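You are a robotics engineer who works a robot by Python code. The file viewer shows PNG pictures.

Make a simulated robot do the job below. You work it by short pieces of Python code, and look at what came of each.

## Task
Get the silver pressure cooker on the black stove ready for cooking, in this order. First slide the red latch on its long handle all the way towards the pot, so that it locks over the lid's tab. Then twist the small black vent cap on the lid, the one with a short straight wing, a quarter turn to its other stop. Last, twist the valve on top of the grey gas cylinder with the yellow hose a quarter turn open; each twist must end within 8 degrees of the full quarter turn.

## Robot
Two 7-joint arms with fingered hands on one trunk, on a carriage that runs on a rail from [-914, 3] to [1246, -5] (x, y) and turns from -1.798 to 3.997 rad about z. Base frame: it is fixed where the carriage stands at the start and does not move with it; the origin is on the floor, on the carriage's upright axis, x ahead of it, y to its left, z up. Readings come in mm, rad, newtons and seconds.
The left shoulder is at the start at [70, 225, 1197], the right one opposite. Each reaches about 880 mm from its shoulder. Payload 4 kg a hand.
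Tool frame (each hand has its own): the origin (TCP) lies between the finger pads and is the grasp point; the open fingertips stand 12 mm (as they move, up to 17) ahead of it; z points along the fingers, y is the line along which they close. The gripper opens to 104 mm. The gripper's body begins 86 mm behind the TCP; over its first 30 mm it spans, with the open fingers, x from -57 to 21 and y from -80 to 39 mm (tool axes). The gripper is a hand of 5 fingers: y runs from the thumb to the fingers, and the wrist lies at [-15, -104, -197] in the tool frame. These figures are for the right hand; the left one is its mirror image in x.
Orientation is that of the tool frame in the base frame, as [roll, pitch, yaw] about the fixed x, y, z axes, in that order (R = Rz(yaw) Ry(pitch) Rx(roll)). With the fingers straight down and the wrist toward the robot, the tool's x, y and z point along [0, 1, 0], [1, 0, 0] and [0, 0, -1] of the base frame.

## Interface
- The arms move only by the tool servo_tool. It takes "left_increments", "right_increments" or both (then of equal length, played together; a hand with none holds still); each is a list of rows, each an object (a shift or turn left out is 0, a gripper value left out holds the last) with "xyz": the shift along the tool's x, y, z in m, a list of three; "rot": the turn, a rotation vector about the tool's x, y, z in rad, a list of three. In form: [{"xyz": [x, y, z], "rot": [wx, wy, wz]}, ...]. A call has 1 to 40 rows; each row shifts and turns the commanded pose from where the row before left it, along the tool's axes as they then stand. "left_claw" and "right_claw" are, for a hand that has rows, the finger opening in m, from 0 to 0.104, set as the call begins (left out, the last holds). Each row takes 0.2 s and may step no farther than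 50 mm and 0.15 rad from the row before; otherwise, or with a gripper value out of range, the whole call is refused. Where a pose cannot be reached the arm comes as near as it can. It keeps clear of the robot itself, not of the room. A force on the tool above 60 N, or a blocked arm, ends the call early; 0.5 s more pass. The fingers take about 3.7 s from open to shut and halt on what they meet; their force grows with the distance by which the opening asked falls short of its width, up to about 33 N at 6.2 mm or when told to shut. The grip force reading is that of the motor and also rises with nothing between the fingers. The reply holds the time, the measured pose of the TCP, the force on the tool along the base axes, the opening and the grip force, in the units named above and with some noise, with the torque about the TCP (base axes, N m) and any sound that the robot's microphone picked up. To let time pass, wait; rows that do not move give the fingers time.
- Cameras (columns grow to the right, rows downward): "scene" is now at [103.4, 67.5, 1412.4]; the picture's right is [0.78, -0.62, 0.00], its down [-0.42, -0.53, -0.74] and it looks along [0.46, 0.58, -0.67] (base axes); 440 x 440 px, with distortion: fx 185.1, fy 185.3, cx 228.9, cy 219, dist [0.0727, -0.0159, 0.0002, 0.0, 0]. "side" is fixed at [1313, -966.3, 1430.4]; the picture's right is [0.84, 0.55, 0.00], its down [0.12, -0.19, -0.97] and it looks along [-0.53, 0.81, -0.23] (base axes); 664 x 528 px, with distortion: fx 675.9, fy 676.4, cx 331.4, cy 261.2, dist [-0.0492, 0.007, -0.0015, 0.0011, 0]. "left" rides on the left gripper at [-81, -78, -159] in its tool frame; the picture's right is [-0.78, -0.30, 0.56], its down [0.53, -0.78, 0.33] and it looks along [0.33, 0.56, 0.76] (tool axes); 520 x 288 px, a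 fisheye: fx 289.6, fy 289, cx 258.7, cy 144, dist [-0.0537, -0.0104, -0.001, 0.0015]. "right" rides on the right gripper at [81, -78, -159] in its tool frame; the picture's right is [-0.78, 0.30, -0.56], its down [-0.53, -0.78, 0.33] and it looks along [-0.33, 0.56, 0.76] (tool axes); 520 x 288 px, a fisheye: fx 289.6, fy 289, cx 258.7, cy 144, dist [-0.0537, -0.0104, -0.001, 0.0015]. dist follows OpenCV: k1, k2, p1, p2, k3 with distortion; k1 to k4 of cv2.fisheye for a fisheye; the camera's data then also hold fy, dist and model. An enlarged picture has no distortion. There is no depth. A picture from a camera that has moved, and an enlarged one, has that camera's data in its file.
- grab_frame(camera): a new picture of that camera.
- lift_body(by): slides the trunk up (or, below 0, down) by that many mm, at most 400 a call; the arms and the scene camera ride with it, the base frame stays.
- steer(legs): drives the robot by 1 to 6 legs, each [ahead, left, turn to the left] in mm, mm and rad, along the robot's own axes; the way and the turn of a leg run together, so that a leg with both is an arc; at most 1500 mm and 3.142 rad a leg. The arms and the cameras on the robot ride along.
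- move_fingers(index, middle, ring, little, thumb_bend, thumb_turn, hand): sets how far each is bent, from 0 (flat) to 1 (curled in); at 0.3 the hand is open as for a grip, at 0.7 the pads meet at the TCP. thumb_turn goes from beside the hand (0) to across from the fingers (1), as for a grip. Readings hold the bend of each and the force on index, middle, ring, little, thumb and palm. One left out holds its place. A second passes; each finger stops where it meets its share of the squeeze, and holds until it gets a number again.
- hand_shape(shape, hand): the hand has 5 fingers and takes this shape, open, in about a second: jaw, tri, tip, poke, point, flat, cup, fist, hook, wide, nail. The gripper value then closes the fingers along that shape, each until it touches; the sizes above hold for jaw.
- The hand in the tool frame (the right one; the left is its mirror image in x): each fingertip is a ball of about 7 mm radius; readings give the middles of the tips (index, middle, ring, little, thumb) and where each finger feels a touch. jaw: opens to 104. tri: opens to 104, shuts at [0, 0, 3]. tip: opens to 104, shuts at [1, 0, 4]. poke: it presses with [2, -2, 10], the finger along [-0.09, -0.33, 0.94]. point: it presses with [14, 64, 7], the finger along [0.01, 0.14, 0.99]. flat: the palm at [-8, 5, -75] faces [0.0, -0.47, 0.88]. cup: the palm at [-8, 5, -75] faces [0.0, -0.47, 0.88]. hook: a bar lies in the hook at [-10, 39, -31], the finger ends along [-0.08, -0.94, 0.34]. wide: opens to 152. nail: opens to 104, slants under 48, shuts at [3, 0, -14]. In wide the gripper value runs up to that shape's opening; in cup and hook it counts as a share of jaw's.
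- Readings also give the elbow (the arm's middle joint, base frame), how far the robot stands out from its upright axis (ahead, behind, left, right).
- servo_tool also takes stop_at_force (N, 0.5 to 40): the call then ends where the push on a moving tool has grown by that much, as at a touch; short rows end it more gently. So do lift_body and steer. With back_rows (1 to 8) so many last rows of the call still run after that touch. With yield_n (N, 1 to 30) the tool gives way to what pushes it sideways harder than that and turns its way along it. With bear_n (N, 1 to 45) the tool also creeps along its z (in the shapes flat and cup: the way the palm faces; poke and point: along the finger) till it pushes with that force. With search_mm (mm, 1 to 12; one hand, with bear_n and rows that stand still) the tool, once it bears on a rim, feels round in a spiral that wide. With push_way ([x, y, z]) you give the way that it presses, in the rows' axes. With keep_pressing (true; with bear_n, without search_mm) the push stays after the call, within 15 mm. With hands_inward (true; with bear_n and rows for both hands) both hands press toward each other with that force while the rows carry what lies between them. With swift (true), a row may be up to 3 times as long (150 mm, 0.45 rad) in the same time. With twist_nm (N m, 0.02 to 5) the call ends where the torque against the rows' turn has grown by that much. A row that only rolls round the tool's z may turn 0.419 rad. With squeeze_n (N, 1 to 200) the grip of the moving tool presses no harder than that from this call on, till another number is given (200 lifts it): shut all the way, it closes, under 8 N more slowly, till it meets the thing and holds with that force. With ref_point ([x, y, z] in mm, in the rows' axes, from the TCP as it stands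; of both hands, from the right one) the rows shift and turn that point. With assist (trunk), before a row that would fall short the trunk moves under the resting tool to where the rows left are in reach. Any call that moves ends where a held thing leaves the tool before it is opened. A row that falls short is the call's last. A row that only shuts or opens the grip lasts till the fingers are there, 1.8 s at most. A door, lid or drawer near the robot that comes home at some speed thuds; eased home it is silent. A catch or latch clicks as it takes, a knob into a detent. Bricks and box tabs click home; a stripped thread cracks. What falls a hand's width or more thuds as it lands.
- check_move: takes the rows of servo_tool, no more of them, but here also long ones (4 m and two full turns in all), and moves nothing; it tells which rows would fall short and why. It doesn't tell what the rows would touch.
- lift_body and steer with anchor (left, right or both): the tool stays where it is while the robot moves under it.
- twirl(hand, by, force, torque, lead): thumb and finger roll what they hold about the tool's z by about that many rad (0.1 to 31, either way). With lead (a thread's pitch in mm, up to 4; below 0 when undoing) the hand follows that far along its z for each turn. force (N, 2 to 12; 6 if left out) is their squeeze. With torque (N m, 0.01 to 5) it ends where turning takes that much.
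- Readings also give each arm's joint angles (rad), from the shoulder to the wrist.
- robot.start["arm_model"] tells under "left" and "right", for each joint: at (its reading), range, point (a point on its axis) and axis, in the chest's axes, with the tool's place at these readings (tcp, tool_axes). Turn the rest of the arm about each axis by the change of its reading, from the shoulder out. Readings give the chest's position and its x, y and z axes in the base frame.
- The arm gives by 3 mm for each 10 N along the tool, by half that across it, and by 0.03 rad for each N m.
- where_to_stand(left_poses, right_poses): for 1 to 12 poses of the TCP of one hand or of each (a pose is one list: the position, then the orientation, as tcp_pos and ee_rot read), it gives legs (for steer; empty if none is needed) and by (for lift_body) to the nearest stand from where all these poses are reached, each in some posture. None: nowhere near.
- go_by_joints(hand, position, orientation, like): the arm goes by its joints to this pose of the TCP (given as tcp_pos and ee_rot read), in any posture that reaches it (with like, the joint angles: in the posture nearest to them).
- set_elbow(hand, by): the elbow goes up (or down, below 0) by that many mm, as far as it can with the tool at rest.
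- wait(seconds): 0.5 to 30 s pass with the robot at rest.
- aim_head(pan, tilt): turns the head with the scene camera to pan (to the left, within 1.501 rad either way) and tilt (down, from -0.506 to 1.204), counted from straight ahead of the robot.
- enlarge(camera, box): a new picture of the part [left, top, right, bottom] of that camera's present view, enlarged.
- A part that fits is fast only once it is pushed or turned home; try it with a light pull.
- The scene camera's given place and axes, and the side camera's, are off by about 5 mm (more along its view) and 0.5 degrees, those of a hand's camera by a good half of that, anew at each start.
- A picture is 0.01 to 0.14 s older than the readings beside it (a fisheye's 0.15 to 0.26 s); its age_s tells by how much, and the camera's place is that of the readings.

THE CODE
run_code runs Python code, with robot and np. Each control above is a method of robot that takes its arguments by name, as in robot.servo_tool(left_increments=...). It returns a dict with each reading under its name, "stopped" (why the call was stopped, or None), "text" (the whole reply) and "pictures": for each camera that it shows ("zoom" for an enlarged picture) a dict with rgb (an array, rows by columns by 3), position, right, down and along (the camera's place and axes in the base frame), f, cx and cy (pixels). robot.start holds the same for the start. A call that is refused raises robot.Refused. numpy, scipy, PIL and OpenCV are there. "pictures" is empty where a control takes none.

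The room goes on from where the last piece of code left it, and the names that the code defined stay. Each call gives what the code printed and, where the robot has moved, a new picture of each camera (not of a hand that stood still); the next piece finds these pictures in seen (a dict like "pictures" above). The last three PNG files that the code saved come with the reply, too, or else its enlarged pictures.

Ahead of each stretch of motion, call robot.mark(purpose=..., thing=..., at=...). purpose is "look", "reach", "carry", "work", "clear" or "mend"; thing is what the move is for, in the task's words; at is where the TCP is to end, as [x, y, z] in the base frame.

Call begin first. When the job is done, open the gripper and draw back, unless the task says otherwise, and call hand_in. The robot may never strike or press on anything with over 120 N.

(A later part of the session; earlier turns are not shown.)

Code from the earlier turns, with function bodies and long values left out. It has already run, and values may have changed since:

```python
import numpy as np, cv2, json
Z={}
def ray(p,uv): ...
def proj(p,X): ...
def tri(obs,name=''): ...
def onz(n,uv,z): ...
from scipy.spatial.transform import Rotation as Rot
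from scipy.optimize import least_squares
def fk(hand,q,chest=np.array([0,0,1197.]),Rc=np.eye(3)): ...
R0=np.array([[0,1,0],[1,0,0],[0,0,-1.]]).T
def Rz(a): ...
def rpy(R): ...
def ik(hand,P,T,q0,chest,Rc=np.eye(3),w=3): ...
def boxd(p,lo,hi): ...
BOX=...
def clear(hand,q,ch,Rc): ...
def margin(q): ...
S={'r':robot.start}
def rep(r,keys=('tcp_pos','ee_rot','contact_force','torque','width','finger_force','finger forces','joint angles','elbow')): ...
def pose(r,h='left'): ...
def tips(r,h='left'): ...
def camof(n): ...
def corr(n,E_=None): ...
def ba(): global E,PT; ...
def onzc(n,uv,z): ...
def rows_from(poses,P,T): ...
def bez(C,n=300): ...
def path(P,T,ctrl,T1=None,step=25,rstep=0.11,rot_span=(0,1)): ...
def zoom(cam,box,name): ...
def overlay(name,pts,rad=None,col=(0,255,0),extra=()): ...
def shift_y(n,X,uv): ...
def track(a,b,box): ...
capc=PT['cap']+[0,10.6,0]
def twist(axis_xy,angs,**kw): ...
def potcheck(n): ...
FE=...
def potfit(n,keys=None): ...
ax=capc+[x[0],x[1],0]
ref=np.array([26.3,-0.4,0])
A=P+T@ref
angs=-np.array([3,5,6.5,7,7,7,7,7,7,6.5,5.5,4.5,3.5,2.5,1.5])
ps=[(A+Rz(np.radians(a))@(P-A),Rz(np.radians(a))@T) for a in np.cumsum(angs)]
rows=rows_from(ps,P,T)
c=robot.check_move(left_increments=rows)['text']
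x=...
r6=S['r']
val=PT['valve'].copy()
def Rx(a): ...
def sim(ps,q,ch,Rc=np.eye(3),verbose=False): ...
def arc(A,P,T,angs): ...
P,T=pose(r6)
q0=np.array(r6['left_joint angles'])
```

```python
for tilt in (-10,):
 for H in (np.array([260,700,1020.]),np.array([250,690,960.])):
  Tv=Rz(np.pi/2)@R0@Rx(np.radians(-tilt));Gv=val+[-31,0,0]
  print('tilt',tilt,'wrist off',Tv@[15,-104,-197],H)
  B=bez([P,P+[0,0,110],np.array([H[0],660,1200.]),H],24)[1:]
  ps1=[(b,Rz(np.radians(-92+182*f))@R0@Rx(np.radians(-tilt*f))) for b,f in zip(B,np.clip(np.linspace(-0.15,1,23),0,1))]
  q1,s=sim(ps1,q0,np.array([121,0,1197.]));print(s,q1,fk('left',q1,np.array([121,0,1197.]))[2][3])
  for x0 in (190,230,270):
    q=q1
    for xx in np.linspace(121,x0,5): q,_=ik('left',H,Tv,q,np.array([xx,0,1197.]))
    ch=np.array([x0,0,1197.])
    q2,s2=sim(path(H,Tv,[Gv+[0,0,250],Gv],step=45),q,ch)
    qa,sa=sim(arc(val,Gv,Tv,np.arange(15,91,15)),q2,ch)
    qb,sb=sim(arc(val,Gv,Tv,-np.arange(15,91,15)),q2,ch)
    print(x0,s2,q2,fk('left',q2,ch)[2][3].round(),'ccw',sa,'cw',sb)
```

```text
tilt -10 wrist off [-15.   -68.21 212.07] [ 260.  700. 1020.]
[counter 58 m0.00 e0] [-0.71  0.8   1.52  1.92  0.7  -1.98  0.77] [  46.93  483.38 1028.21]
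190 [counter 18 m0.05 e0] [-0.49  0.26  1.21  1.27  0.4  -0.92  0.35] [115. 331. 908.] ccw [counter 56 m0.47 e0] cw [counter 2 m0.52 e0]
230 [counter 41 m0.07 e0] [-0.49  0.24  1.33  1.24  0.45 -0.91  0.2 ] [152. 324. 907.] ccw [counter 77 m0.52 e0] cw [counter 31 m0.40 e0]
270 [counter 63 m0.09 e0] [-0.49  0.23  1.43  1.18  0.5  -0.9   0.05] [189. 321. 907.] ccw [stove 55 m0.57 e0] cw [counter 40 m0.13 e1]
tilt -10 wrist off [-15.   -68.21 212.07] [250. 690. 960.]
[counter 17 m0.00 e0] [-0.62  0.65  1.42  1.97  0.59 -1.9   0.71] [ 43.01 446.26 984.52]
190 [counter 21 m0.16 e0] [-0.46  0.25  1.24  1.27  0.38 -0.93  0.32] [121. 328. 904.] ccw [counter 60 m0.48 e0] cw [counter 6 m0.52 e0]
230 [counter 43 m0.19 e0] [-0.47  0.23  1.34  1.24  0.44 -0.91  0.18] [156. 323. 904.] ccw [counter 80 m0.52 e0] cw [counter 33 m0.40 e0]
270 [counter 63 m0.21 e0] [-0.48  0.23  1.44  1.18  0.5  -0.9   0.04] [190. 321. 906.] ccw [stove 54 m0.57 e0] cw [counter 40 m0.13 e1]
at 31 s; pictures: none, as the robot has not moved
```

```python
bulb=tri([('scene_0',(143,99)),('scene_3',(106,103)),('side_0',(424,163))],'bulb')
tri([('scene_0',(177,91)),('scene_3',(178,91)),('side_0',(517,165))],'socket')
BOX['bulb']=(bulb-[40,40,45],bulb+[40,40,400])
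tilt=-10
Tv=Rz(np.pi/2)@R0@Rx(np.radians(-tilt))
H=np.array([255,690,1040.])
P,T=pose(r6)
ps=path(P,T,[P+[0,0,130],P+[-60,0,70],np.array([280,640,1170.]),H],Tv,step=30,rstep=0.145,rot_span=(0.07,1))
print(len(ps))
sim(ps,q0,np.array([121,0,1197.]),verbose=True)
print(robot.check_move(left_increments=rows_from(ps,P,T))['text'])
```

```text
bulb [ 381.7  983.9 1249. ] res [5.6, 7.0, 3.3]
socket [ 650.1 1080.6 1247.9] res [58.2, 57.5, 3.9]
30
[ 563.  561. 1076.] [-0.72  1.92  0.53  1.03  2.52 -1.76 -1.9 ] [ 288.  540. 1281.] 0.0 {'pot': 88}
[ 563.  561. 1080.] [-0.72  1.93  0.53  1.03  2.52 -1.77 -1.9 ] [ 288.  540. 1282.] 0.0 {}
[ 563.  561. 1086.] [-0.7   1.93  0.53  1.02  2.52 -1.78 -1.89] [ 288.  539. 1285.] 0.0 {}
[ 562.  561. 1096.] [-0.69  1.94  0.54  1.01  2.52 -1.8  -1.88] [ 288.  539. 1288.] 0.0 {}
[ 561.  561. 1108.] [-0.68  1.95  0.54  1.    2.52 -1.84 -1.9 ] [ 290.  537. 1292.] 0.0 {}
[ 557.  561. 1123.] [-0.69  1.98  0.56  0.96  2.51 -1.92 -2.  ] [ 297.  532. 1299.] 0.0 {}
[ 548.  562. 1138.] [-0.68  2.    0.57  0.94  2.49 -2.01 -2.11] [ 300.  529. 1305.] 0.0 {}
[ 534.  565. 1149.] [-0.53  2.12  0.22  0.96  2.63 -2.01 -2.35] [ 300.  513. 1342.] 0.1 {}
[ 516.  569. 1155.] [-0.45  2.2   0.    1.01  2.69 -2.01 -2.57] [ 297.  499. 1369.] 0.1 {}
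[ 498.  574. 1157.] [-0.39  2.24 -0.12  1.07  2.67 -2.01 -2.75] [ 289.  492. 1384.] 0.0 {}
[ 480.  579. 1157.] [-0.32  2.25 -0.17  1.14  2.6  -2.01 -2.89] [ 276.  491. 1391.] 0.0 {}
[ 462.  585. 1156.] [-0.23  2.23 -0.2   1.23  2.49 -2.01 -3.  ] [ 257.  496. 1392.] 1.9 {}
[ 444.  591. 1154.] [-0.07  2.16 -0.2   1.37  2.33 -2.01 -3.  ] [ 223.  511. 1379.] 17.3 {}
[ 427.  597. 1151.] [ 0.09  2.1  -0.24  1.52  2.21 -2.01 -3.  ] [ 195.  521. 1366.] 36.8 {}
[ 409.  603. 1148.] [ 0.24  2.07 -0.31  1.66  2.11 -2.01 -3.  ] [ 173.  527. 1353.] 59.3 {}
[ 392.  610. 1144.] [ 0.36  2.04 -0.38  1.79  2.02 -2.01 -3.  ] [ 156.  531. 1342.] 83.9 {}
[ 375.  617. 1140.] [ 0.46  2.03 -0.45  1.92  1.95 -2.01 -3.  ] [ 143.  533. 1334.] 109.8 {}
[ 358.  624. 1134.] [ 0.54  2.03 -0.5   2.04  1.88 -2.01 -3.  ] [ 134.  534. 1327.] 136.3 {}
[ 342.  631. 1128.] [ 0.58  2.02 -0.55  2.16  1.8  -2.01 -3.  ] [ 129.  535. 1323.] 162.7 {}
[ 326.  639. 1121.] [ 0.59  2.02 -0.59  2.28  1.72 -2.01 -3.  ] [ 128.  536. 1321.] 188.5 {}
[ 311.  646. 1113.] [ 0.57  2.02 -0.63  2.39  1.63 -2.01 -3.  ] [ 131.  537. 1320.] 212.9 {}
[ 297.  654. 1104.] [ 0.34  2.57 -1.    1.91 -1.23  1.19 -1.29] [ 109.  424. 1461.] 0.3 {}
[ 284.  663. 1093.] [ 0.42  2.57 -1.07  1.94 -1.31  1.11 -1.41] [  88.  425. 1453.] 0.0 {}
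[ 273.  670. 1081.] [ 0.49  2.56 -1.15  1.96 -1.38  1.02 -1.53] [  70.  426. 1444.] 0.0 {}
[ 266.  677. 1069.] [ 0.54  2.56 -1.21  1.97 -1.42  0.95 -1.63] [  56.  428. 1434.] 0.0 {}
[ 261.  682. 1059.] [ 0.59  2.55 -1.26  1.97 -1.46  0.89 -1.73] [  45.  431. 1426.] 0.0 {}
[ 258.  685. 1051.] [ 0.62  2.54 -1.3   1.96 -1.48  0.85 -1.8 ] [  38.  433. 1419.] 0.0 {}
[ 256.  688. 1045.] [ 0.65  2.53 -1.32  1.96 -1.49  0.82 -1.85] [  33.  435. 1413.] 0.0 {}
[ 255.  690. 1041.] [ 0.66  2.53 -1.34  1.95 -1.5   0.8  -1.89] [  30.  437. 1410.] 0.0 {}
[ 255.  690. 1040.] [ 0.67  2.53 -1.34  1.95 -1.5   0.8  -1.9 ] [  29.  437. 1409.] 0.0 {}
left hand would fall short: row 13, 14, 15, 16, 17, 18, 19, 20, 21, 22, 23, 24, 25, 26, 27, 28 (row 13: joint 6, 7 at its end (1 is at the shoulder); short by 19.0 mm and 0.14 rad; another posture of the arm reaches the last pose; with assist the robot looks for a place from which the rows are in reach)
left fingertips at the last pose, as now bent (base frame): [[255.0, 703.0, 1035.0], [246.0, 701.0, 1099.0], [229.0, 700.0, 1107.0], [217.0, 700.0, 1111.0], [255.0, 682.0, 1040.0]]
at 31 s; pictures: scene, side
```

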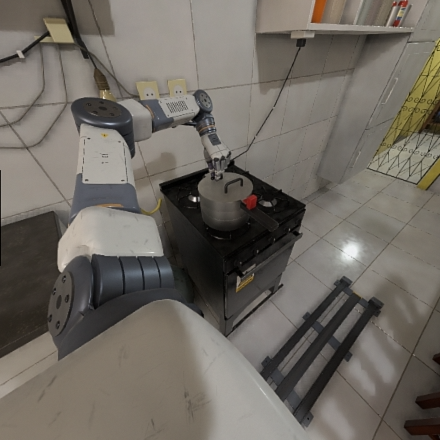

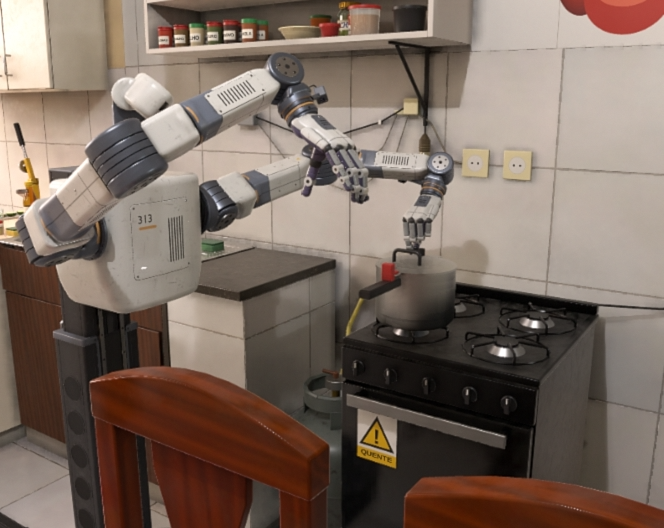

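```python
def ypath(P,ctrl,y0,y1,t0,t1,n,span=(0,1)):
    B=bez([P]+list(ctrl));L=np.r_[0,np.cumsum(np.linalg.norm(np.diff(B,axis=0),axis=1))]
    u=(np.arange(n)+.5)/n;v=np.clip(np.minimum(u,1-u)/0.15,0,1);s=np.cumsum(v)/v.sum();out=[]
    for si in s:
        Pn=np.array([np.interp(si*L[-1],L,B[:,j]) for j in range(3)]);f=np.clip((si-span[0])/(span[1]-span[0]),0,1)
        out.append((Pn,Rz(np.radians(y0+(y1-y0)*f))@R0@Rx(np.radians(t0+(t1-t0)*f))))
    return out
def yawof(T): return np.degrees(np.arctan2(T[1,0],T[0,0]))-90
robot.mark(purpose='clear',thing='black vent cap',at=[555,562,1115])
r=rep(robot.servo_tool(left_increments=[{'xyz':[0,0,0]}],left_claw=0.030))
if r['left_width']>24:
    P,T=pose(r)
    ps=path(P,T,[P+[0,0,32],P+[-8,1,42]],step=18)
    r=rep(robot.servo_tool(left_increments=rows_from(ps,P,T)))
zoom('left',[200,90,380,270],'l23')
zoom('scene',[200,160,250,210],'s23')
zoom('side',[372,232,452,296],'d23');
```

```text
t 32.5 stopped: None | tcp_pos=[560.6, 561.9, 1075.8] ee_rot=[3.139, 0.005, -0.04] contact_force=[0.6, 0.2, 0.7] torque=[0.0, 0.03, 0.01] width=32.6 finger_force=0.0 finger forces=[0.0, 0.0, 0.0, 0.0, 0.0, 0.1] joint angles=[-0.716, 1.918, 0.529, 1.028, 2.51, -1.766, -1.908] elbow=[286.3, 540.7, 1282.2] chest [121.6, -1.1, 1198.2]
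t 33.7 stopped: None | tcp_pos=[554.3, 563.0, 1116.9] ee_rot=[3.139, 0.005, -0.04] contact_force=[-0.2, 0.5, -0.3] torque=[0.0, 0.0, -0.01] width=32.6 finger_force=0.1 finger forces=[0.0, 0.0, 0.1, 0.0, 0.0, 0.0] joint angles=[-0.63, 1.93, 0.539, 1.009, 2.496, -1.852, -1.857] elbow=[281.9, 537.5, 1290.5] chest [121.4, -1.0, 1198.2]
at 34 s; pictures: scene, left, side, l23.png, s23.png, d23.png
```

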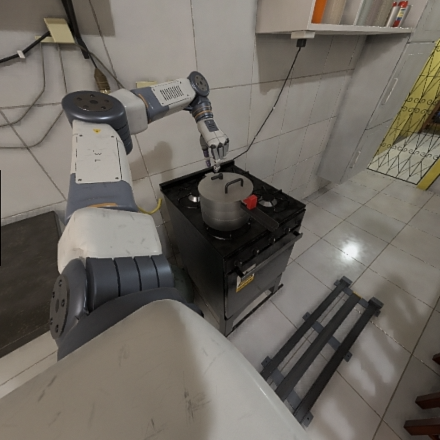

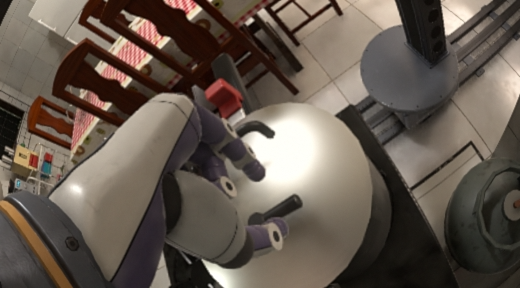

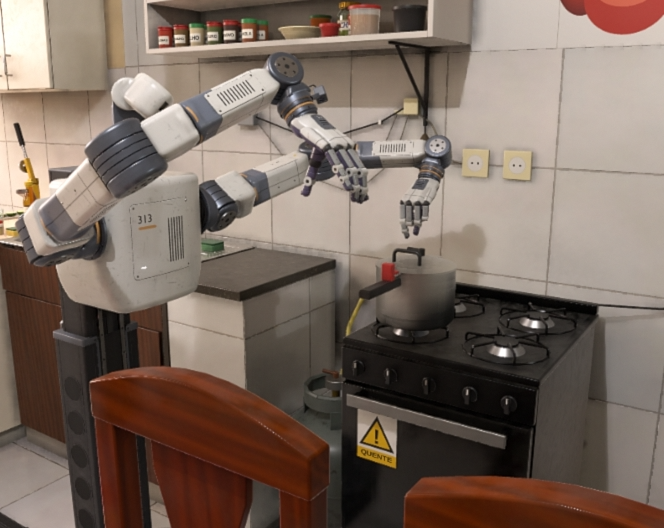

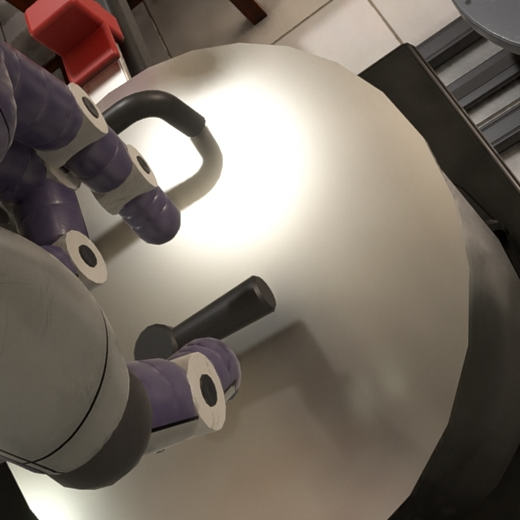

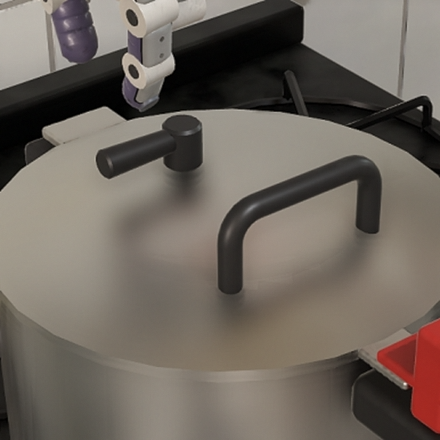

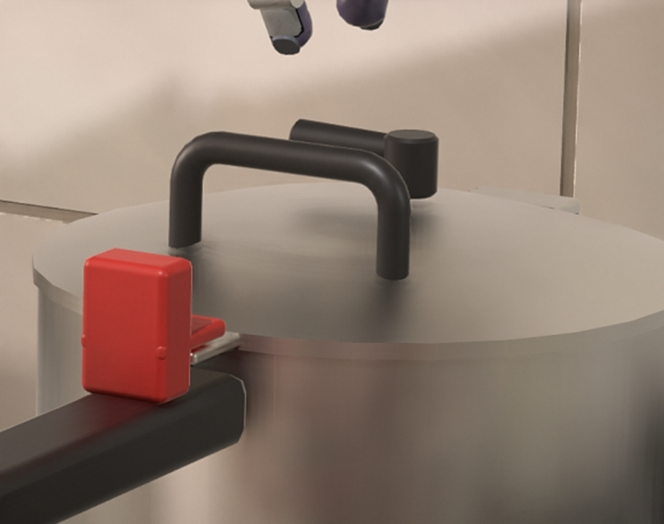

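```python
def tric(obs,name=''):
    A=np.zeros((3,3));b=np.zeros(3);R=[]
    for n,uv in obs:
        o,d=ray(corr(n),uv);M=np.eye(3)-np.outer(d,d);A+=M;b+=M@o;R.append((o,d))
    X=np.linalg.solve(A,b);print(name,X.round(1),[round(float(np.linalg.norm(np.cross(X-o,d))),1) for o,d in R]);return X
h=tric([('l23',(153,345)),('s23',(181,123)),('d23',(411,134))],'hub')
w=tric([('l23',(263,294)),('s23',(104,164))],'wing')
f1=tric([('s23',(230,289)),('d23',(184,243))],'f1');f2=tric([('s23',(367,229)),('d23',(392,275))],'f2')
ang=lambda v:np.degrees(np.arctan2(v[1],v[0]))
print('wing',ang(w-h)%360,'bar',ang(f1-f2)%360,'wing at start',ang(PT['wing']-PT['cap'])%360)
P,T=pose(S['r']);q0=np.array(S['r']['left_joint angles'])
H=np.array([255,690,1040.])
ps=ypath(P,[P+[-40,0,45],np.array([290,640,1180.]),H],yawof(T),90,0,10,27)
sim(ps,q0,np.array([121,0,1197.]),verbose=True)
print(robot.check_move(left_increments=rows_from(ps,P,T))['text'])
zoom('left',[440,150,520,270],'l24');
```

```text
hub [ 586.8  558.8 1078.7] [2.0, 2.2, 1.5]
wing [ 547.   560.2 1073.8] [1.2, 1.2]
f1 [ 549.8  481.7 1052.9] [0.6, 0.6]
f2 [ 620.2  480.6 1052.5] [0.1, 0.1]
wing 177.9869361768076 bar 179.1134649331405 wing at start 270.5316033123495
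[ 553.  563. 1118.] [-0.61  1.92  0.54  1.03  2.48 -1.84 -1.83] [ 277.  541. 1290.] 0.0 {}
[ 548.  563. 1122.] [-0.55  1.89  0.53  1.06  2.46 -1.82 -1.76] [ 266.  545. 1286.] 0.0 {}
[ 540.  565. 1128.] [-0.46  1.83  0.52  1.12  2.4  -1.81 -1.65] [ 249.  551. 1276.] 0.0 {}
[ 527.  567. 1134.] [-0.33  1.73  0.53  1.19  2.29 -1.81 -1.48] [ 228.  559. 1254.] 0.0 {}
[ 512.  571. 1139.] [-0.21  1.61  0.61  1.27  2.14 -1.84 -1.28] [ 212.  564. 1218.] 0.0 {}
[ 497.  575. 1143.] [-0.15  1.5   0.73  1.35  1.99 -1.9  -1.09] [ 204.  565. 1184.] 0.0 {}
[ 481.  580. 1146.] [-0.13  1.41  0.84  1.42  1.87 -1.94 -0.94] [ 199.  563. 1156.] 0.0 {}
[ 466.  585. 1148.] [-0.12  1.34  0.95  1.49  1.77 -1.99 -0.81] [ 195.  560. 1135.] 0.0 {}
[ 450.  590. 1149.] [-0.18  1.29  1.07  1.55  1.7  -2.01 -0.69] [ 187.  557. 1121.] 0.0 {}
[ 435.  596. 1150.] [-0.28  1.26  1.21  1.61  1.64 -2.01 -0.59] [ 174.  554. 1112.] 0.0 {}
[ 419.  601. 1149.] [-0.36  1.23  1.32  1.66  1.59 -2.01 -0.49] [ 161.  552. 1105.] 0.0 {}
[ 404.  607. 1148.] [-0.44  1.19  1.42  1.71  1.54 -2.01 -0.4 ] [ 149.  548. 1099.] 0.0 {}
[ 389.  613. 1146.] [-0.5   1.16  1.5   1.75  1.49 -2.01 -0.3 ] [ 136.  545. 1093.] 0.0 {}
[ 374.  619. 1143.] [-0.56  1.13  1.57  1.79  1.43 -2.01 -0.21] [ 123.  541. 1088.] 0.0 {}
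[ 359.  626. 1139.] [-0.61  1.09  1.62  1.83  1.38 -2.01 -0.13] [ 111.  536. 1084.] 0.0 {}
[ 345.  632. 1134.] [-0.65  1.06  1.67  1.86  1.33 -2.01 -0.04] [  99.  531. 1080.] 0.0 {}
[ 331.  639. 1129.] [-0.69  1.03  1.7   1.89  1.27 -2.01  0.04] [  88.  526. 1076.] 0.0 {}
[ 318.  646. 1122.] [-0.72  0.99  1.72  1.91  1.21 -2.01  0.13] [  77.  521. 1072.] 0.0 {}
[ 305.  652. 1113.] [-0.74  0.96  1.73  1.93  1.15 -2.01  0.21] [  68.  515. 1068.] 0.0 {}
[ 293.  659. 1104.] [-0.76  0.93  1.73  1.95  1.08 -2.01  0.3 ] [  59.  509. 1064.] 0.0 {}
[ 283.  666. 1093.] [-0.78  0.9   1.71  1.96  1.02 -2.01  0.39] [  52.  504. 1059.] 0.0 {'counter': 89}
[ 273.  672. 1081.] [-0.79  0.87  1.69  1.97  0.95 -2.01  0.49] [  46.  499. 1055.] 0.0 {'counter': 85}
[ 266.  679. 1068.] [-0.79  0.85  1.66  1.97  0.89 -2.01  0.59] [  41.  494. 1051.] 0.0 {'counter': 81}
[ 260.  684. 1056.] [-0.8   0.84  1.63  1.96  0.84 -2.01  0.68] [  38.  490. 1049.] 0.0 {'counter': 78}
[ 257.  687. 1047.] [-0.8   0.83  1.61  1.96  0.81 -2.01  0.76] [  35.  488. 1047.] 0.0 {'counter': 77}
[ 255.  689. 1042.] [-0.8   0.82  1.59  1.95  0.79 -2.01  0.8 ] [  34.  487. 1047.] 0.0 {'counter': 76}
[ 255.  690. 1040.] [-0.81  0.82  1.59  1.95  0.78 -2.01  0.82] [  34.  487. 1047.] 0.0 {'counter': 76}
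every row is in reach
left fingertips at the last pose, as now bent (base frame): [[255.0, 712.0, 1033.0], [246.0, 696.0, 1089.0], [230.0, 694.0, 1096.0], [218.0, 694.0, 1103.0], [255.0, 668.0, 1041.0]]
at 34 s; pictures: scene, side, l24.png
```

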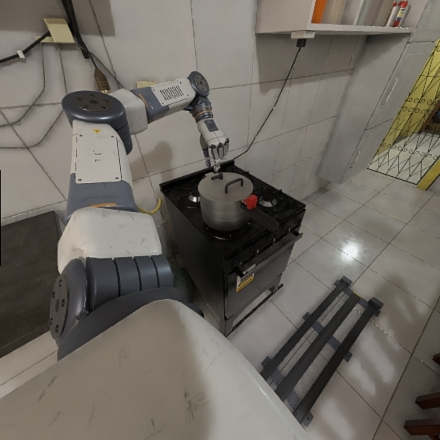

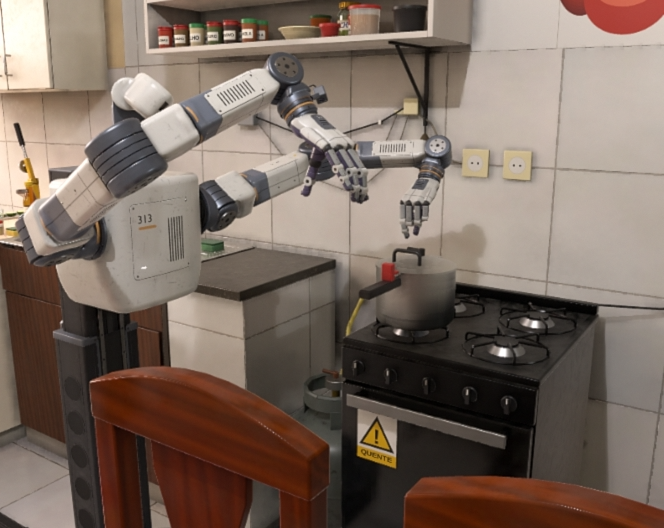

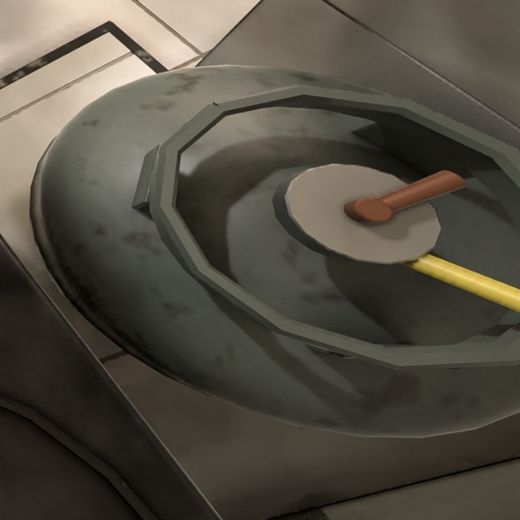

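```python
H=np.array([255,690,1055.])
ps=ypath(P,[P+[-40,0,45],np.array([290,640,1180.]),H],yawof(T),90,0,10,27)
rows=rows_from(ps,P,T)
c=robot.check_move(left_increments=rows)['text'];print(c)
if c.startswith('every row'):
    robot.mark(purpose='reach',thing='valve on the gas cylinder',at=[206,700,614])
    r=rep(robot.servo_tool(left_increments=rows))
```

```text
every row is in reach
left fingertips at the last pose, as now bent (base frame): [[255.0, 712.0, 1048.0], [246.0, 696.0, 1103.0], [230.0, 694.0, 1111.0], [218.0, 694.0, 1118.0], [255.0, 668.0, 1056.0]]
t 39.6 stopped: None | tcp_pos=[256.7, 690.5, 1054.7] ee_rot=[-2.971, 0.0, 3.141] contact_force=[-0.7, -0.3, 0.5] torque=[0.03, -0.03, -0.03] width=32.5 finger_force=0.0 finger forces=[0.0, 0.1, 0.1, 0.0, 0.0, 0.1] joint angles=[-0.86, 0.85, 1.637, 1.937, 0.826, -2.011, 0.833] elbow=[33.0, 493.4, 1059.7] chest [121.7, -1.0, 1198.3]
at 40 s; pictures: scene, left, side
```

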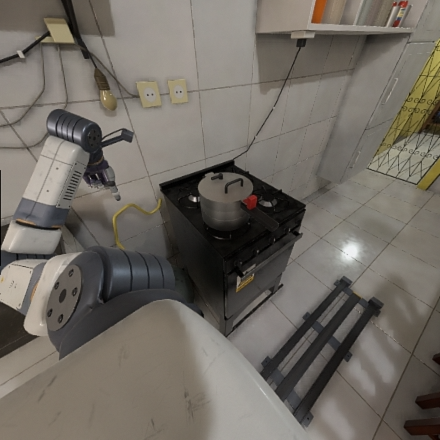

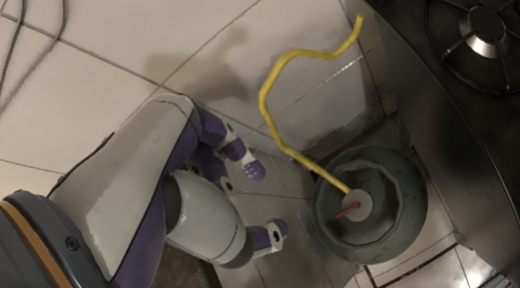

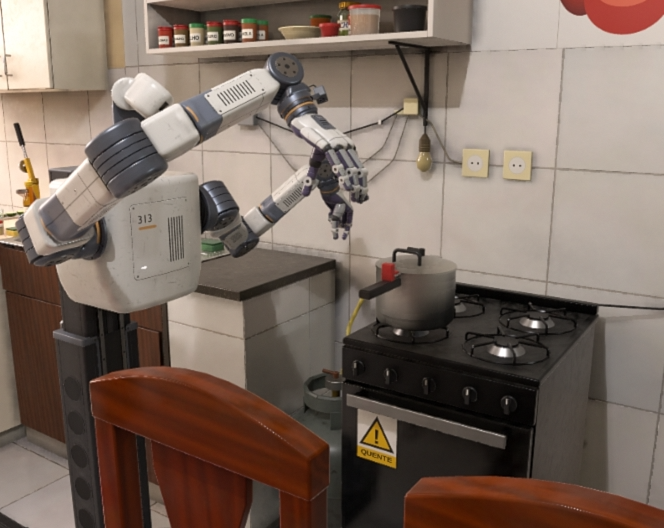

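```python
r7=S['r']
for k,v in seen.items(): Z[k+'_7']=v
zoom('left',[325,180,380,235],'l25')
zoom('side',[315,360,347,388],'d25')
zoom('left',[240,0,440,270],'l26')
for a,b,nm in [((264,97),(115,218),'hose a'),((296,52),(131,205),'hose b'),((333,56),(151,213),'hose c'),((360,15),(161,199),'hose end')]:
    tric([('left_7',a),('scene_7',b)],nm)
tric([('left_7',(281,146)),('s3',(19,38))],'hose bend');
```

```text
hose a [220.8 918.5 813.8] [2.9, 2.9]
hose b [310.9 940.2 836.3] [6.2, 6.2]
hose c [372.9 943.5 747.1] [5.7, 5.7]
hose end [453.3 948.3 804.2] [0.1, 0.1]
hose bend [177.9 865.1 714.3] [1.2, 1.2]
at 40 s; pictures: l25.png, d25.png, l26.png
```

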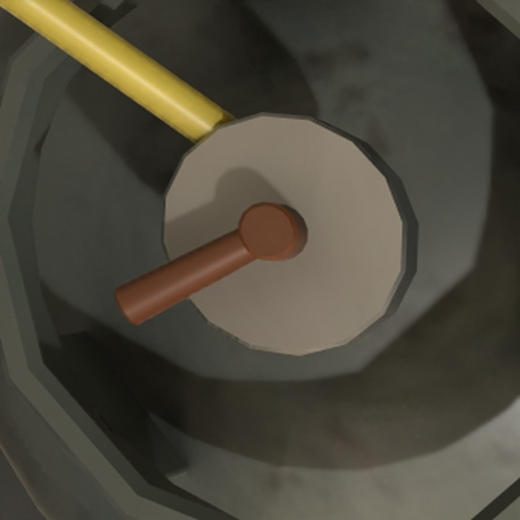

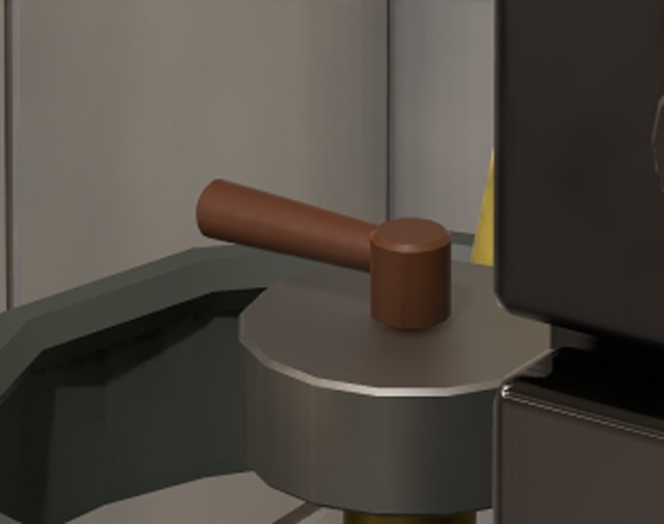

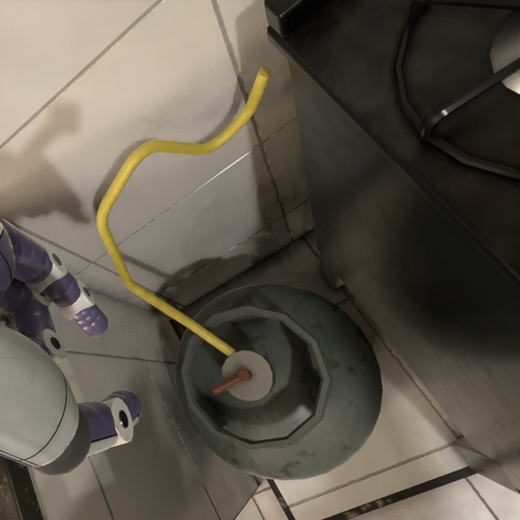

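```python
vh=tric([('l25',(267,231)),('d25',(411,231)),('s3',(188,191)),('l3',(141,489)),('l24',(374,210))],'hub')
vh2=tric([('l25',(267,231)),('d25',(411,231))],'hub2')
vw=tric([('l25',(124,309)),('d25',(211,208))],'lever end')
vb=tric([('l25',(283,234)),('d25',(411,327))],'disc')
print(ang(vw-vh2)%360,np.linalg.norm((vw-vh2)[:2]))
P,T=pose(r7);q1=np.array(r7['left_joint angles'])
Tv=Rz(np.pi/2)@R0@Rx(np.radians(10))
val=np.r_[vh2[:2],vw[2]]
Gv=val+[-33,0,0]-Tv@[0,-0.7,3.0];print(Gv)
for x0 in (240,260):
    q=q1
    for xx in np.linspace(121,x0,5): q,_=ik('left',P,T,q,np.array([xx,0,1197.]))
    ch=np.array([x0,0,1197.]);print(q)
    q2,s2=sim(path(P,T,[Gv+[0,0,250],Gv],Tv,step=45),q,ch,verbose=(x0==260))
    qa,sa=sim(arc(val,Gv,Tv,np.arange(15,91,15)),q2,ch)
    qb,sb=sim(arc(val,Gv,Tv,-np.arange(15,91,15)),q2,ch)
    print(x0,s2,q2,fk('left',q2,ch)[2][3].round(),'ccw',sa,'cw',sb)
```

```text
hub [237.5 698.6 618. ] [2.2, 1.5, 0.9, 1.0, 0.5]
hub2 [239.1 696.9 618.8] [1.1, 1.1]
lever end [189.3 696.5 613.2] [1.5, 1.5]
disc [239.5 696.  598.1] [1.2, 1.2]
180.46348592138008 49.870914319167625
[206.14 698.11 616.05]
[-0.94  0.63  1.87  1.93  0.87 -1.98  0.56]
240 [counter 40 m0.05 e0] [-0.53  0.24  1.3   1.24  0.49 -0.89  0.22] [149. 323. 914.] ccw [counter 75 m0.50 e0] cw [counter 32 m0.42 e0]
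[-0.95  0.6   1.91  1.92  0.88 -1.96  0.51]
[ 255.  691. 1048.] [-0.94  0.59  1.89  1.92  0.87 -1.95  0.51] [ 106.  429. 1041.] 0.0 {'counter': 83}
[ 249.  692. 1026.] [-0.92  0.54  1.85  1.92  0.85 -1.9   0.49] [ 103.  416. 1030.] 0.0 {'counter': 76}
[241. 693. 990.] [-0.88  0.47  1.79  1.92  0.81 -1.82  0.46] [ 100.  397. 1013.] 0.0 {'counter': 69}
[233. 694. 947.] [-0.84  0.4   1.71  1.9   0.76 -1.71  0.42] [100. 375. 995.] 0.0 {'counter': 68}
[226. 695. 903.] [-0.8   0.34  1.64  1.86  0.71 -1.61  0.38] [103. 356. 980.] 0.0 {'counter': 73}
[220. 696. 859.] [-0.76  0.29  1.58  1.81  0.67 -1.5   0.35] [108. 340. 966.] 0.0 {'counter': 70}
[215. 697. 815.] [-0.72  0.25  1.53  1.74  0.63 -1.4   0.31] [115. 328. 953.] 0.0 {'counter': 62}
[211. 697. 771.] [-0.68  0.22  1.48  1.66  0.59 -1.29  0.28] [124. 319. 942.] 0.0 {'counter': 54}
[209. 698. 727.] [-0.64  0.21  1.44  1.56  0.56 -1.18  0.24] [135. 314. 932.] 0.0 {'counter': 51}
[207. 698. 683.] [-0.6   0.2   1.4   1.44  0.53 -1.07  0.2 ] [147. 313. 924.] 0.0 {'counter': 52}
[206. 698. 646.] [-0.56  0.21  1.37  1.32  0.52 -0.97  0.17] [158. 316. 917.] 0.0 {'counter': 58}
[206. 698. 623.] [-0.54  0.22  1.36  1.24  0.52 -0.91  0.15] [165. 320. 914.] 0.0 {'counter': 62}
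[206. 698. 616.] [-0.53  0.23  1.35  1.22  0.52 -0.89  0.14] [168. 321. 913.] 0.0 {'counter': 63}
260 [counter 51 m0.06 e0] [-0.53  0.23  1.35  1.22  0.52 -0.89  0.14] [168. 321. 913.] ccw [stove 76 m0.52 e0] cw [counter 42 m0.32 e0]
at 40 s; pictures: none, as the robot has not moved
```

```python
robot.mark(purpose='reach',thing='valve on the gas cylinder',at=Gv.tolist())
r=rep(robot.steer(legs=[[135,0,0]],anchor='left'))
P,T=pose(r);ch=np.array(r['chest position'])
ps=path(P,T,[Gv+[0,0,260],Gv+[0,0,35]],Tv,step=32)
q2,s2=sim(ps,np.array(r['left_joint angles']),ch);print(s2)
rows=rows_from(ps,P,T)
c=robot.check_move(left_increments=rows)['text'];print(c)
if c.startswith('every row') and r['stopped'] is None and float(s2.split()[1])>35:
    r=rep(robot.servo_tool(left_increments=rows))
```

```text
t 42.8 stopped: None | tcp_pos=[256.2, 690.6, 1054.7] ee_rot=[-2.97, 0.001, 3.138] contact_force=[0.4, -0.8, 0.5] torque=[0.0, -0.01, 0.02] width=32.5 finger_force=0.0 finger forces=[0.0, 0.0, 0.0, 0.0, 0.0, 0.1] joint angles=[-0.93, 0.613, 1.908, 1.913, 0.862, -1.976, 0.504] elbow=[110.0, 435.9, 1042.2] chest [257.4, -0.8, 1196.9]
[counter 51 m0.04 e0]
every row is in reach
left fingertips at the last pose, as now bent (base frame): [[206.0, 720.0, 644.0], [196.0, 703.0, 699.0], [180.0, 701.0, 707.0], [168.0, 702.0, 714.0], [206.0, 676.0, 653.0]]
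t 46.7 stopped: None | tcp_pos=[206.2, 699.0, 651.4] ee_rot=[-2.97, 0.001, 3.138] contact_force=[0.2, -0.2, 0.6] torque=[0.01, 0.0, -0.03] width=32.5 finger_force=0.0 finger forces=[0.1, 0.1, 0.0, 0.0, 0.1, 0.2] joint angles=[-0.557, 0.211, 1.386, 1.344, 0.515, -0.99, 0.166] elbow=[157.5, 313.0, 916.4] chest [255.8, -0.5, 1196.5]
at 47 s; pictures: scene, right, left, side
```

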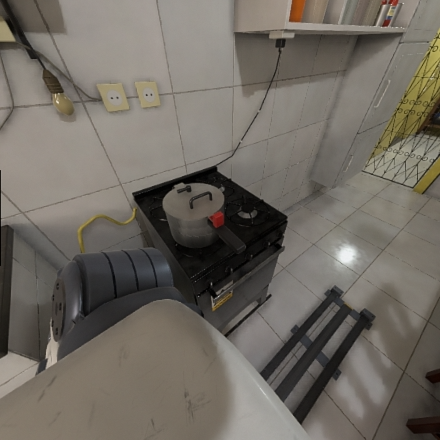

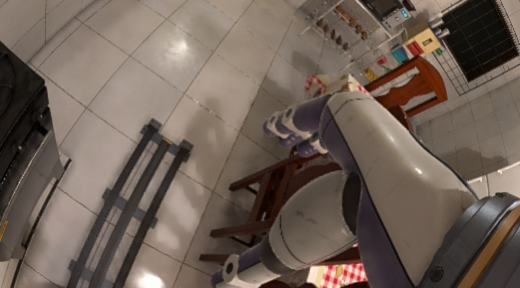

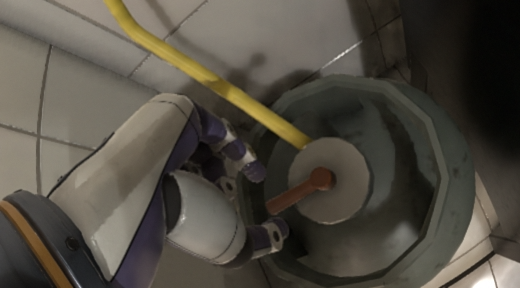

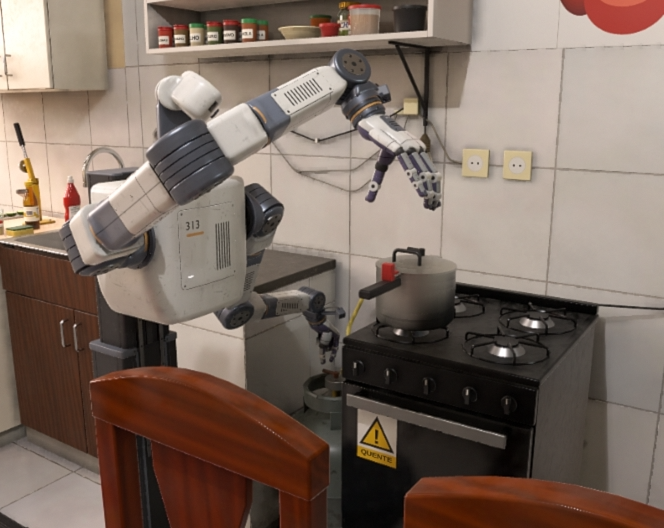

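```python
r8=S['r'];tp=tips(r8)[[0,4]]
zoom('left',[235,130,375,270],'l27');overlay('l27',tp,7,extra=[vh2,vw])
zoom('side',[305,340,355,390],'d27');overlay('d27',tp,7,extra=[vh2,vw])
```

```text
at 47 s; pictures: l27.png, d27.png
```

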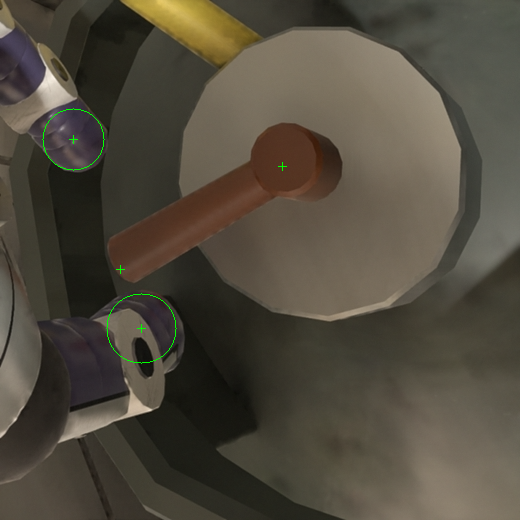

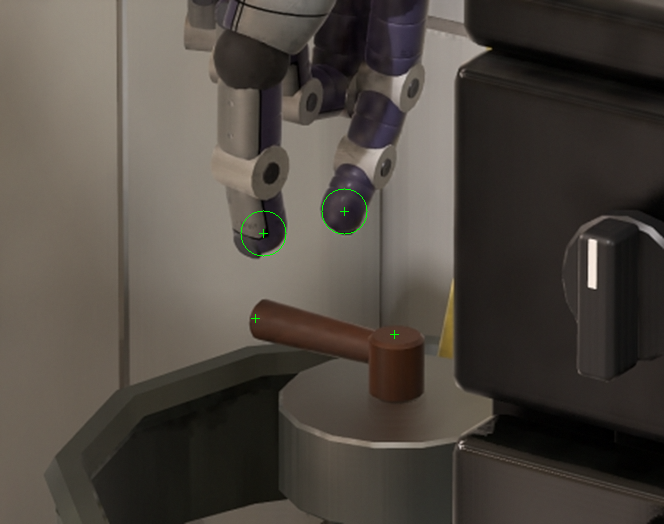

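```python
vh3=tric([('l27',(283,158)),('d27',(396,335))],'hub')
vw3=tric([('l27',(121,261)),('d27',(259,318))],'end')
a0=ang(vw3-vh3)%360;print(a0)
u=np.r_[(vw3-vh3)[:2],0];u/=np.linalg.norm(u)
val=np.r_[vh3[:2],vw3[2]]
Gv=val+35*u-Tv@[-0.5,-0.6,3.2];print(Gv)
P,T=pose(S['r'])
robot.mark(purpose='reach',thing='valve on the gas cylinder',at=Gv.tolist())
r=rep(robot.servo_tool(left_increments=rows_from(path(P,T,[Gv],Tv,step=12),P,T),left_claw=0.026))
robot.mark(purpose='work',thing='valve on the gas cylinder',at=(val+[0,-35,3]).tolist())
r=rep(robot.servo_tool(left_increments=[{'xyz':[0,0,0]}],left_claw=0.0,squeeze_n=10))
print(r['left_fingertips'],r.get('left_touch'),r.get('left_mean force'))
zoom('left',[215,110,355,250],'l28')
r9=r
if 4<r['left_width']<15 and min(r['left_finger forces'][0],r['left_finger forces'][4])>2:
    P,T=pose(r);REFV=Tv.T@(np.r_[val[:2],Gv[2]]-Gv)
    r=twist(val,[1,1.5,1.5,2,2,2],ref=REFV,stop_at_force=7)
zoom('left',[215,110,355,250],'l29')
zoom('side',[305,345,355,395],'d29');
```

```text
hub [239.8 698.4 618.3] [0.4, 0.4]
end [190.1 698.1 612.8] [0.2, 0.2]
180.31022370044823
[204.26 699.31 615.88]
t 48.0 stopped: None | tcp_pos=[203.7, 698.2, 615.3] ee_rot=[-2.969, 0.002, -3.136] contact_force=[-0.4, 0.5, 0.1] torque=[0.0, 0.0, -0.04] width=25.9 finger_force=0.0 finger forces=[0.1, 0.1, 0.0, 0.0, 0.0, 0.0] joint angles=[-0.52, 0.23, 1.363, 1.21, 0.508, -0.888, 0.138] elbow=[168.6, 318.7, 912.2] chest [255.7, -0.5, 1196.5]
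t 49.8 stopped: None | tcp_pos=[203.4, 699.2, 615.1] ee_rot=[-2.97, 0.003, -3.134] contact_force=[0.0, 1.9, -0.4] torque=[0.06, 0.01, 0.0] width=5.3 finger_force=10.2 finger forces=[11.0, 0.1, 0.1, 0.1, 8.6, 0.0] joint angles=[-0.52, 0.232, 1.363, 1.21, 0.506, -0.887, 0.138] elbow=[168.6, 318.7, 912.2] chest [255.8, -0.2, 1196.5]
[[-1.2, 9.8, 4.7], [9.2, -4.7, -52.5], [24.5, -6.5, -60.8], [35.7, -8.1, -67.0], [-0.4, -11.6, 1.7]] [[-1.3, 5.9, 3.9], None, None, None, [0.0, -6.3, 2.4]] [0.0, 1.02, 0.18]
ref [-35.5   -0.94   0.17]
t 51.3 stopped: None | tcp_pos=[203.8, 692.9, 615.3] ee_rot=[-2.967, -0.002, -2.962] contact_force=[-0.7, 3.1, -0.1] torque=[0.0, 0.02, 0.01] width=5.0 finger_force=10.3 finger forces=[10.9, 0.1, 0.0, 0.0, 8.1, 0.0] joint angles=[-0.468, 0.202, 1.398, 1.257, 0.347, -0.944, 0.339] elbow=[181.3, 313.4, 901.8] chest [255.8, -0.1, 1196.5]
[[-1.5, 6.2, 3.5], None, None, None, [0.3, -5.2, 2.8]] None
at 51 s; pictures: scene, left, side, l28.png, l29.png, d29.png
```

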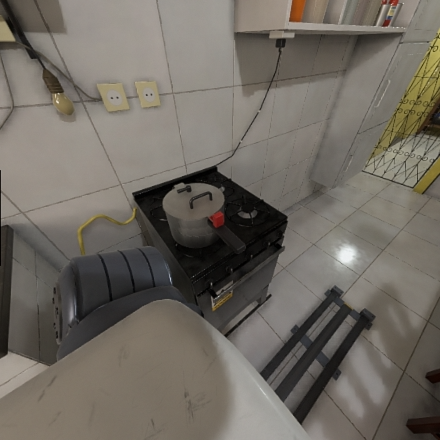

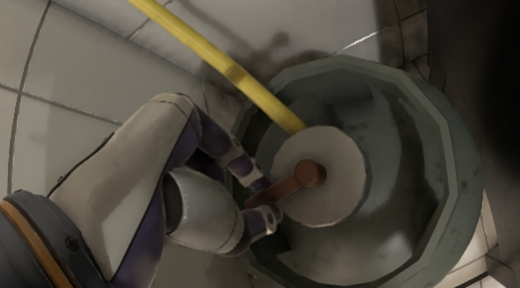

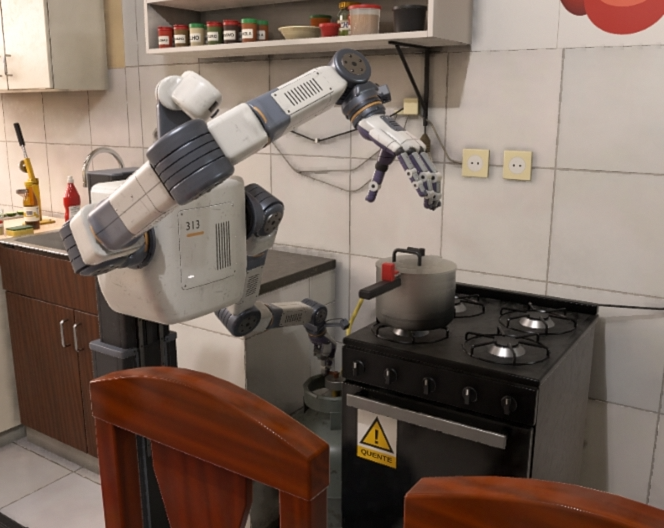

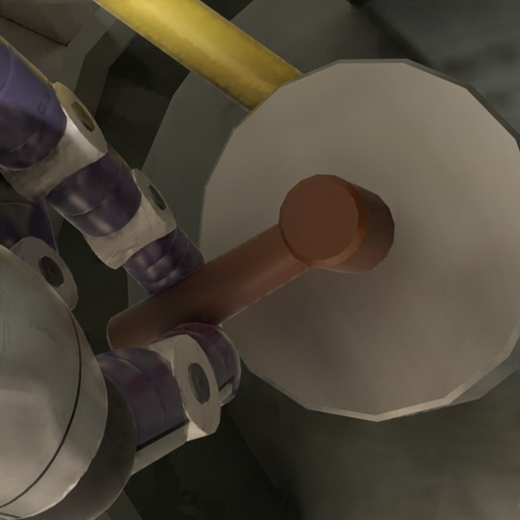

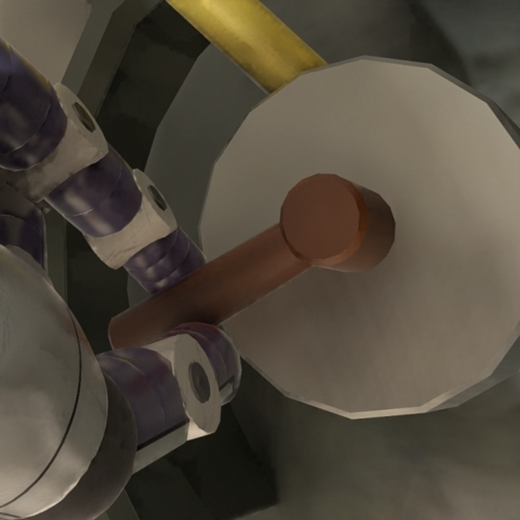

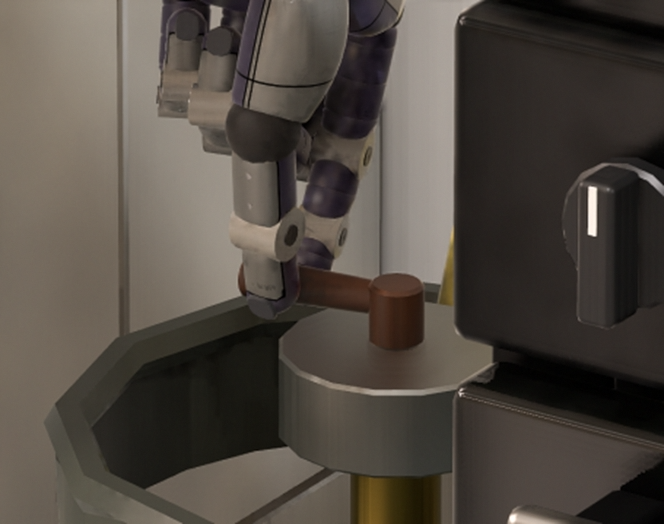

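```python
r=S['r'];P,T=pose(r);A=P+T@REFV
angs=np.array([3,5,6.5,7,7,7,7,7,7,6.5,5.5,4.5,3,2,1.5,1,1]);print(angs.sum())
ps=arc(A,P,T,np.cumsum(angs))
q2,s2=sim(ps,np.array(r['left_joint angles']),np.array(r['chest position']));print(s2,fk('left',q2,np.array(r['chest position']))[2][3])
c=robot.check_move(left_increments=rows_from(ps,P,T))['text'];print(c)
if c.startswith('every row') and float(s2.split()[1])>45:
    r=twist(val,angs,ref=REFV,stop_at_force=8)
    zoom('left',[215,110,355,250],'l30')
    zoom('side',[305,345,355,395],'d30')
```

```text
81.5
[stove 73 m0.51 e0] [322.41 333.35 873.65]
every row is in reach
left fingertips at the last pose, as now bent (base frame): [[230.0, 663.0, 609.0], [232.0, 654.0, 675.0], [232.0, 637.0, 682.0], [234.0, 625.0, 686.0], [251.0, 663.0, 616.0]]
ref [-35.5   -0.94   0.17]
t 55.3 stopped: None | tcp_pos=[238.2, 663.1, 615.0] ee_rot=[-2.965, -0.004, -1.535] contact_force=[-2.6, 1.5, -0.2] torque=[0.05, 0.04, 0.03] width=4.9 finger_force=9.7 finger forces=[11.1, 0.0, 0.0, 0.0, 8.4, 0.0] joint angles=[0.0, 0.271, 1.632, 1.216, -0.487, -1.492, 1.588] elbow=[325.0, 334.2, 877.0] chest [255.9, -0.4, 1197.3]
[[-1.2, 4.6, 4.9], None, None, None, [0.1, -5.6, 3.6]] None
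at 55 s; pictures: scene, left, side, l30.png, d30.png
```

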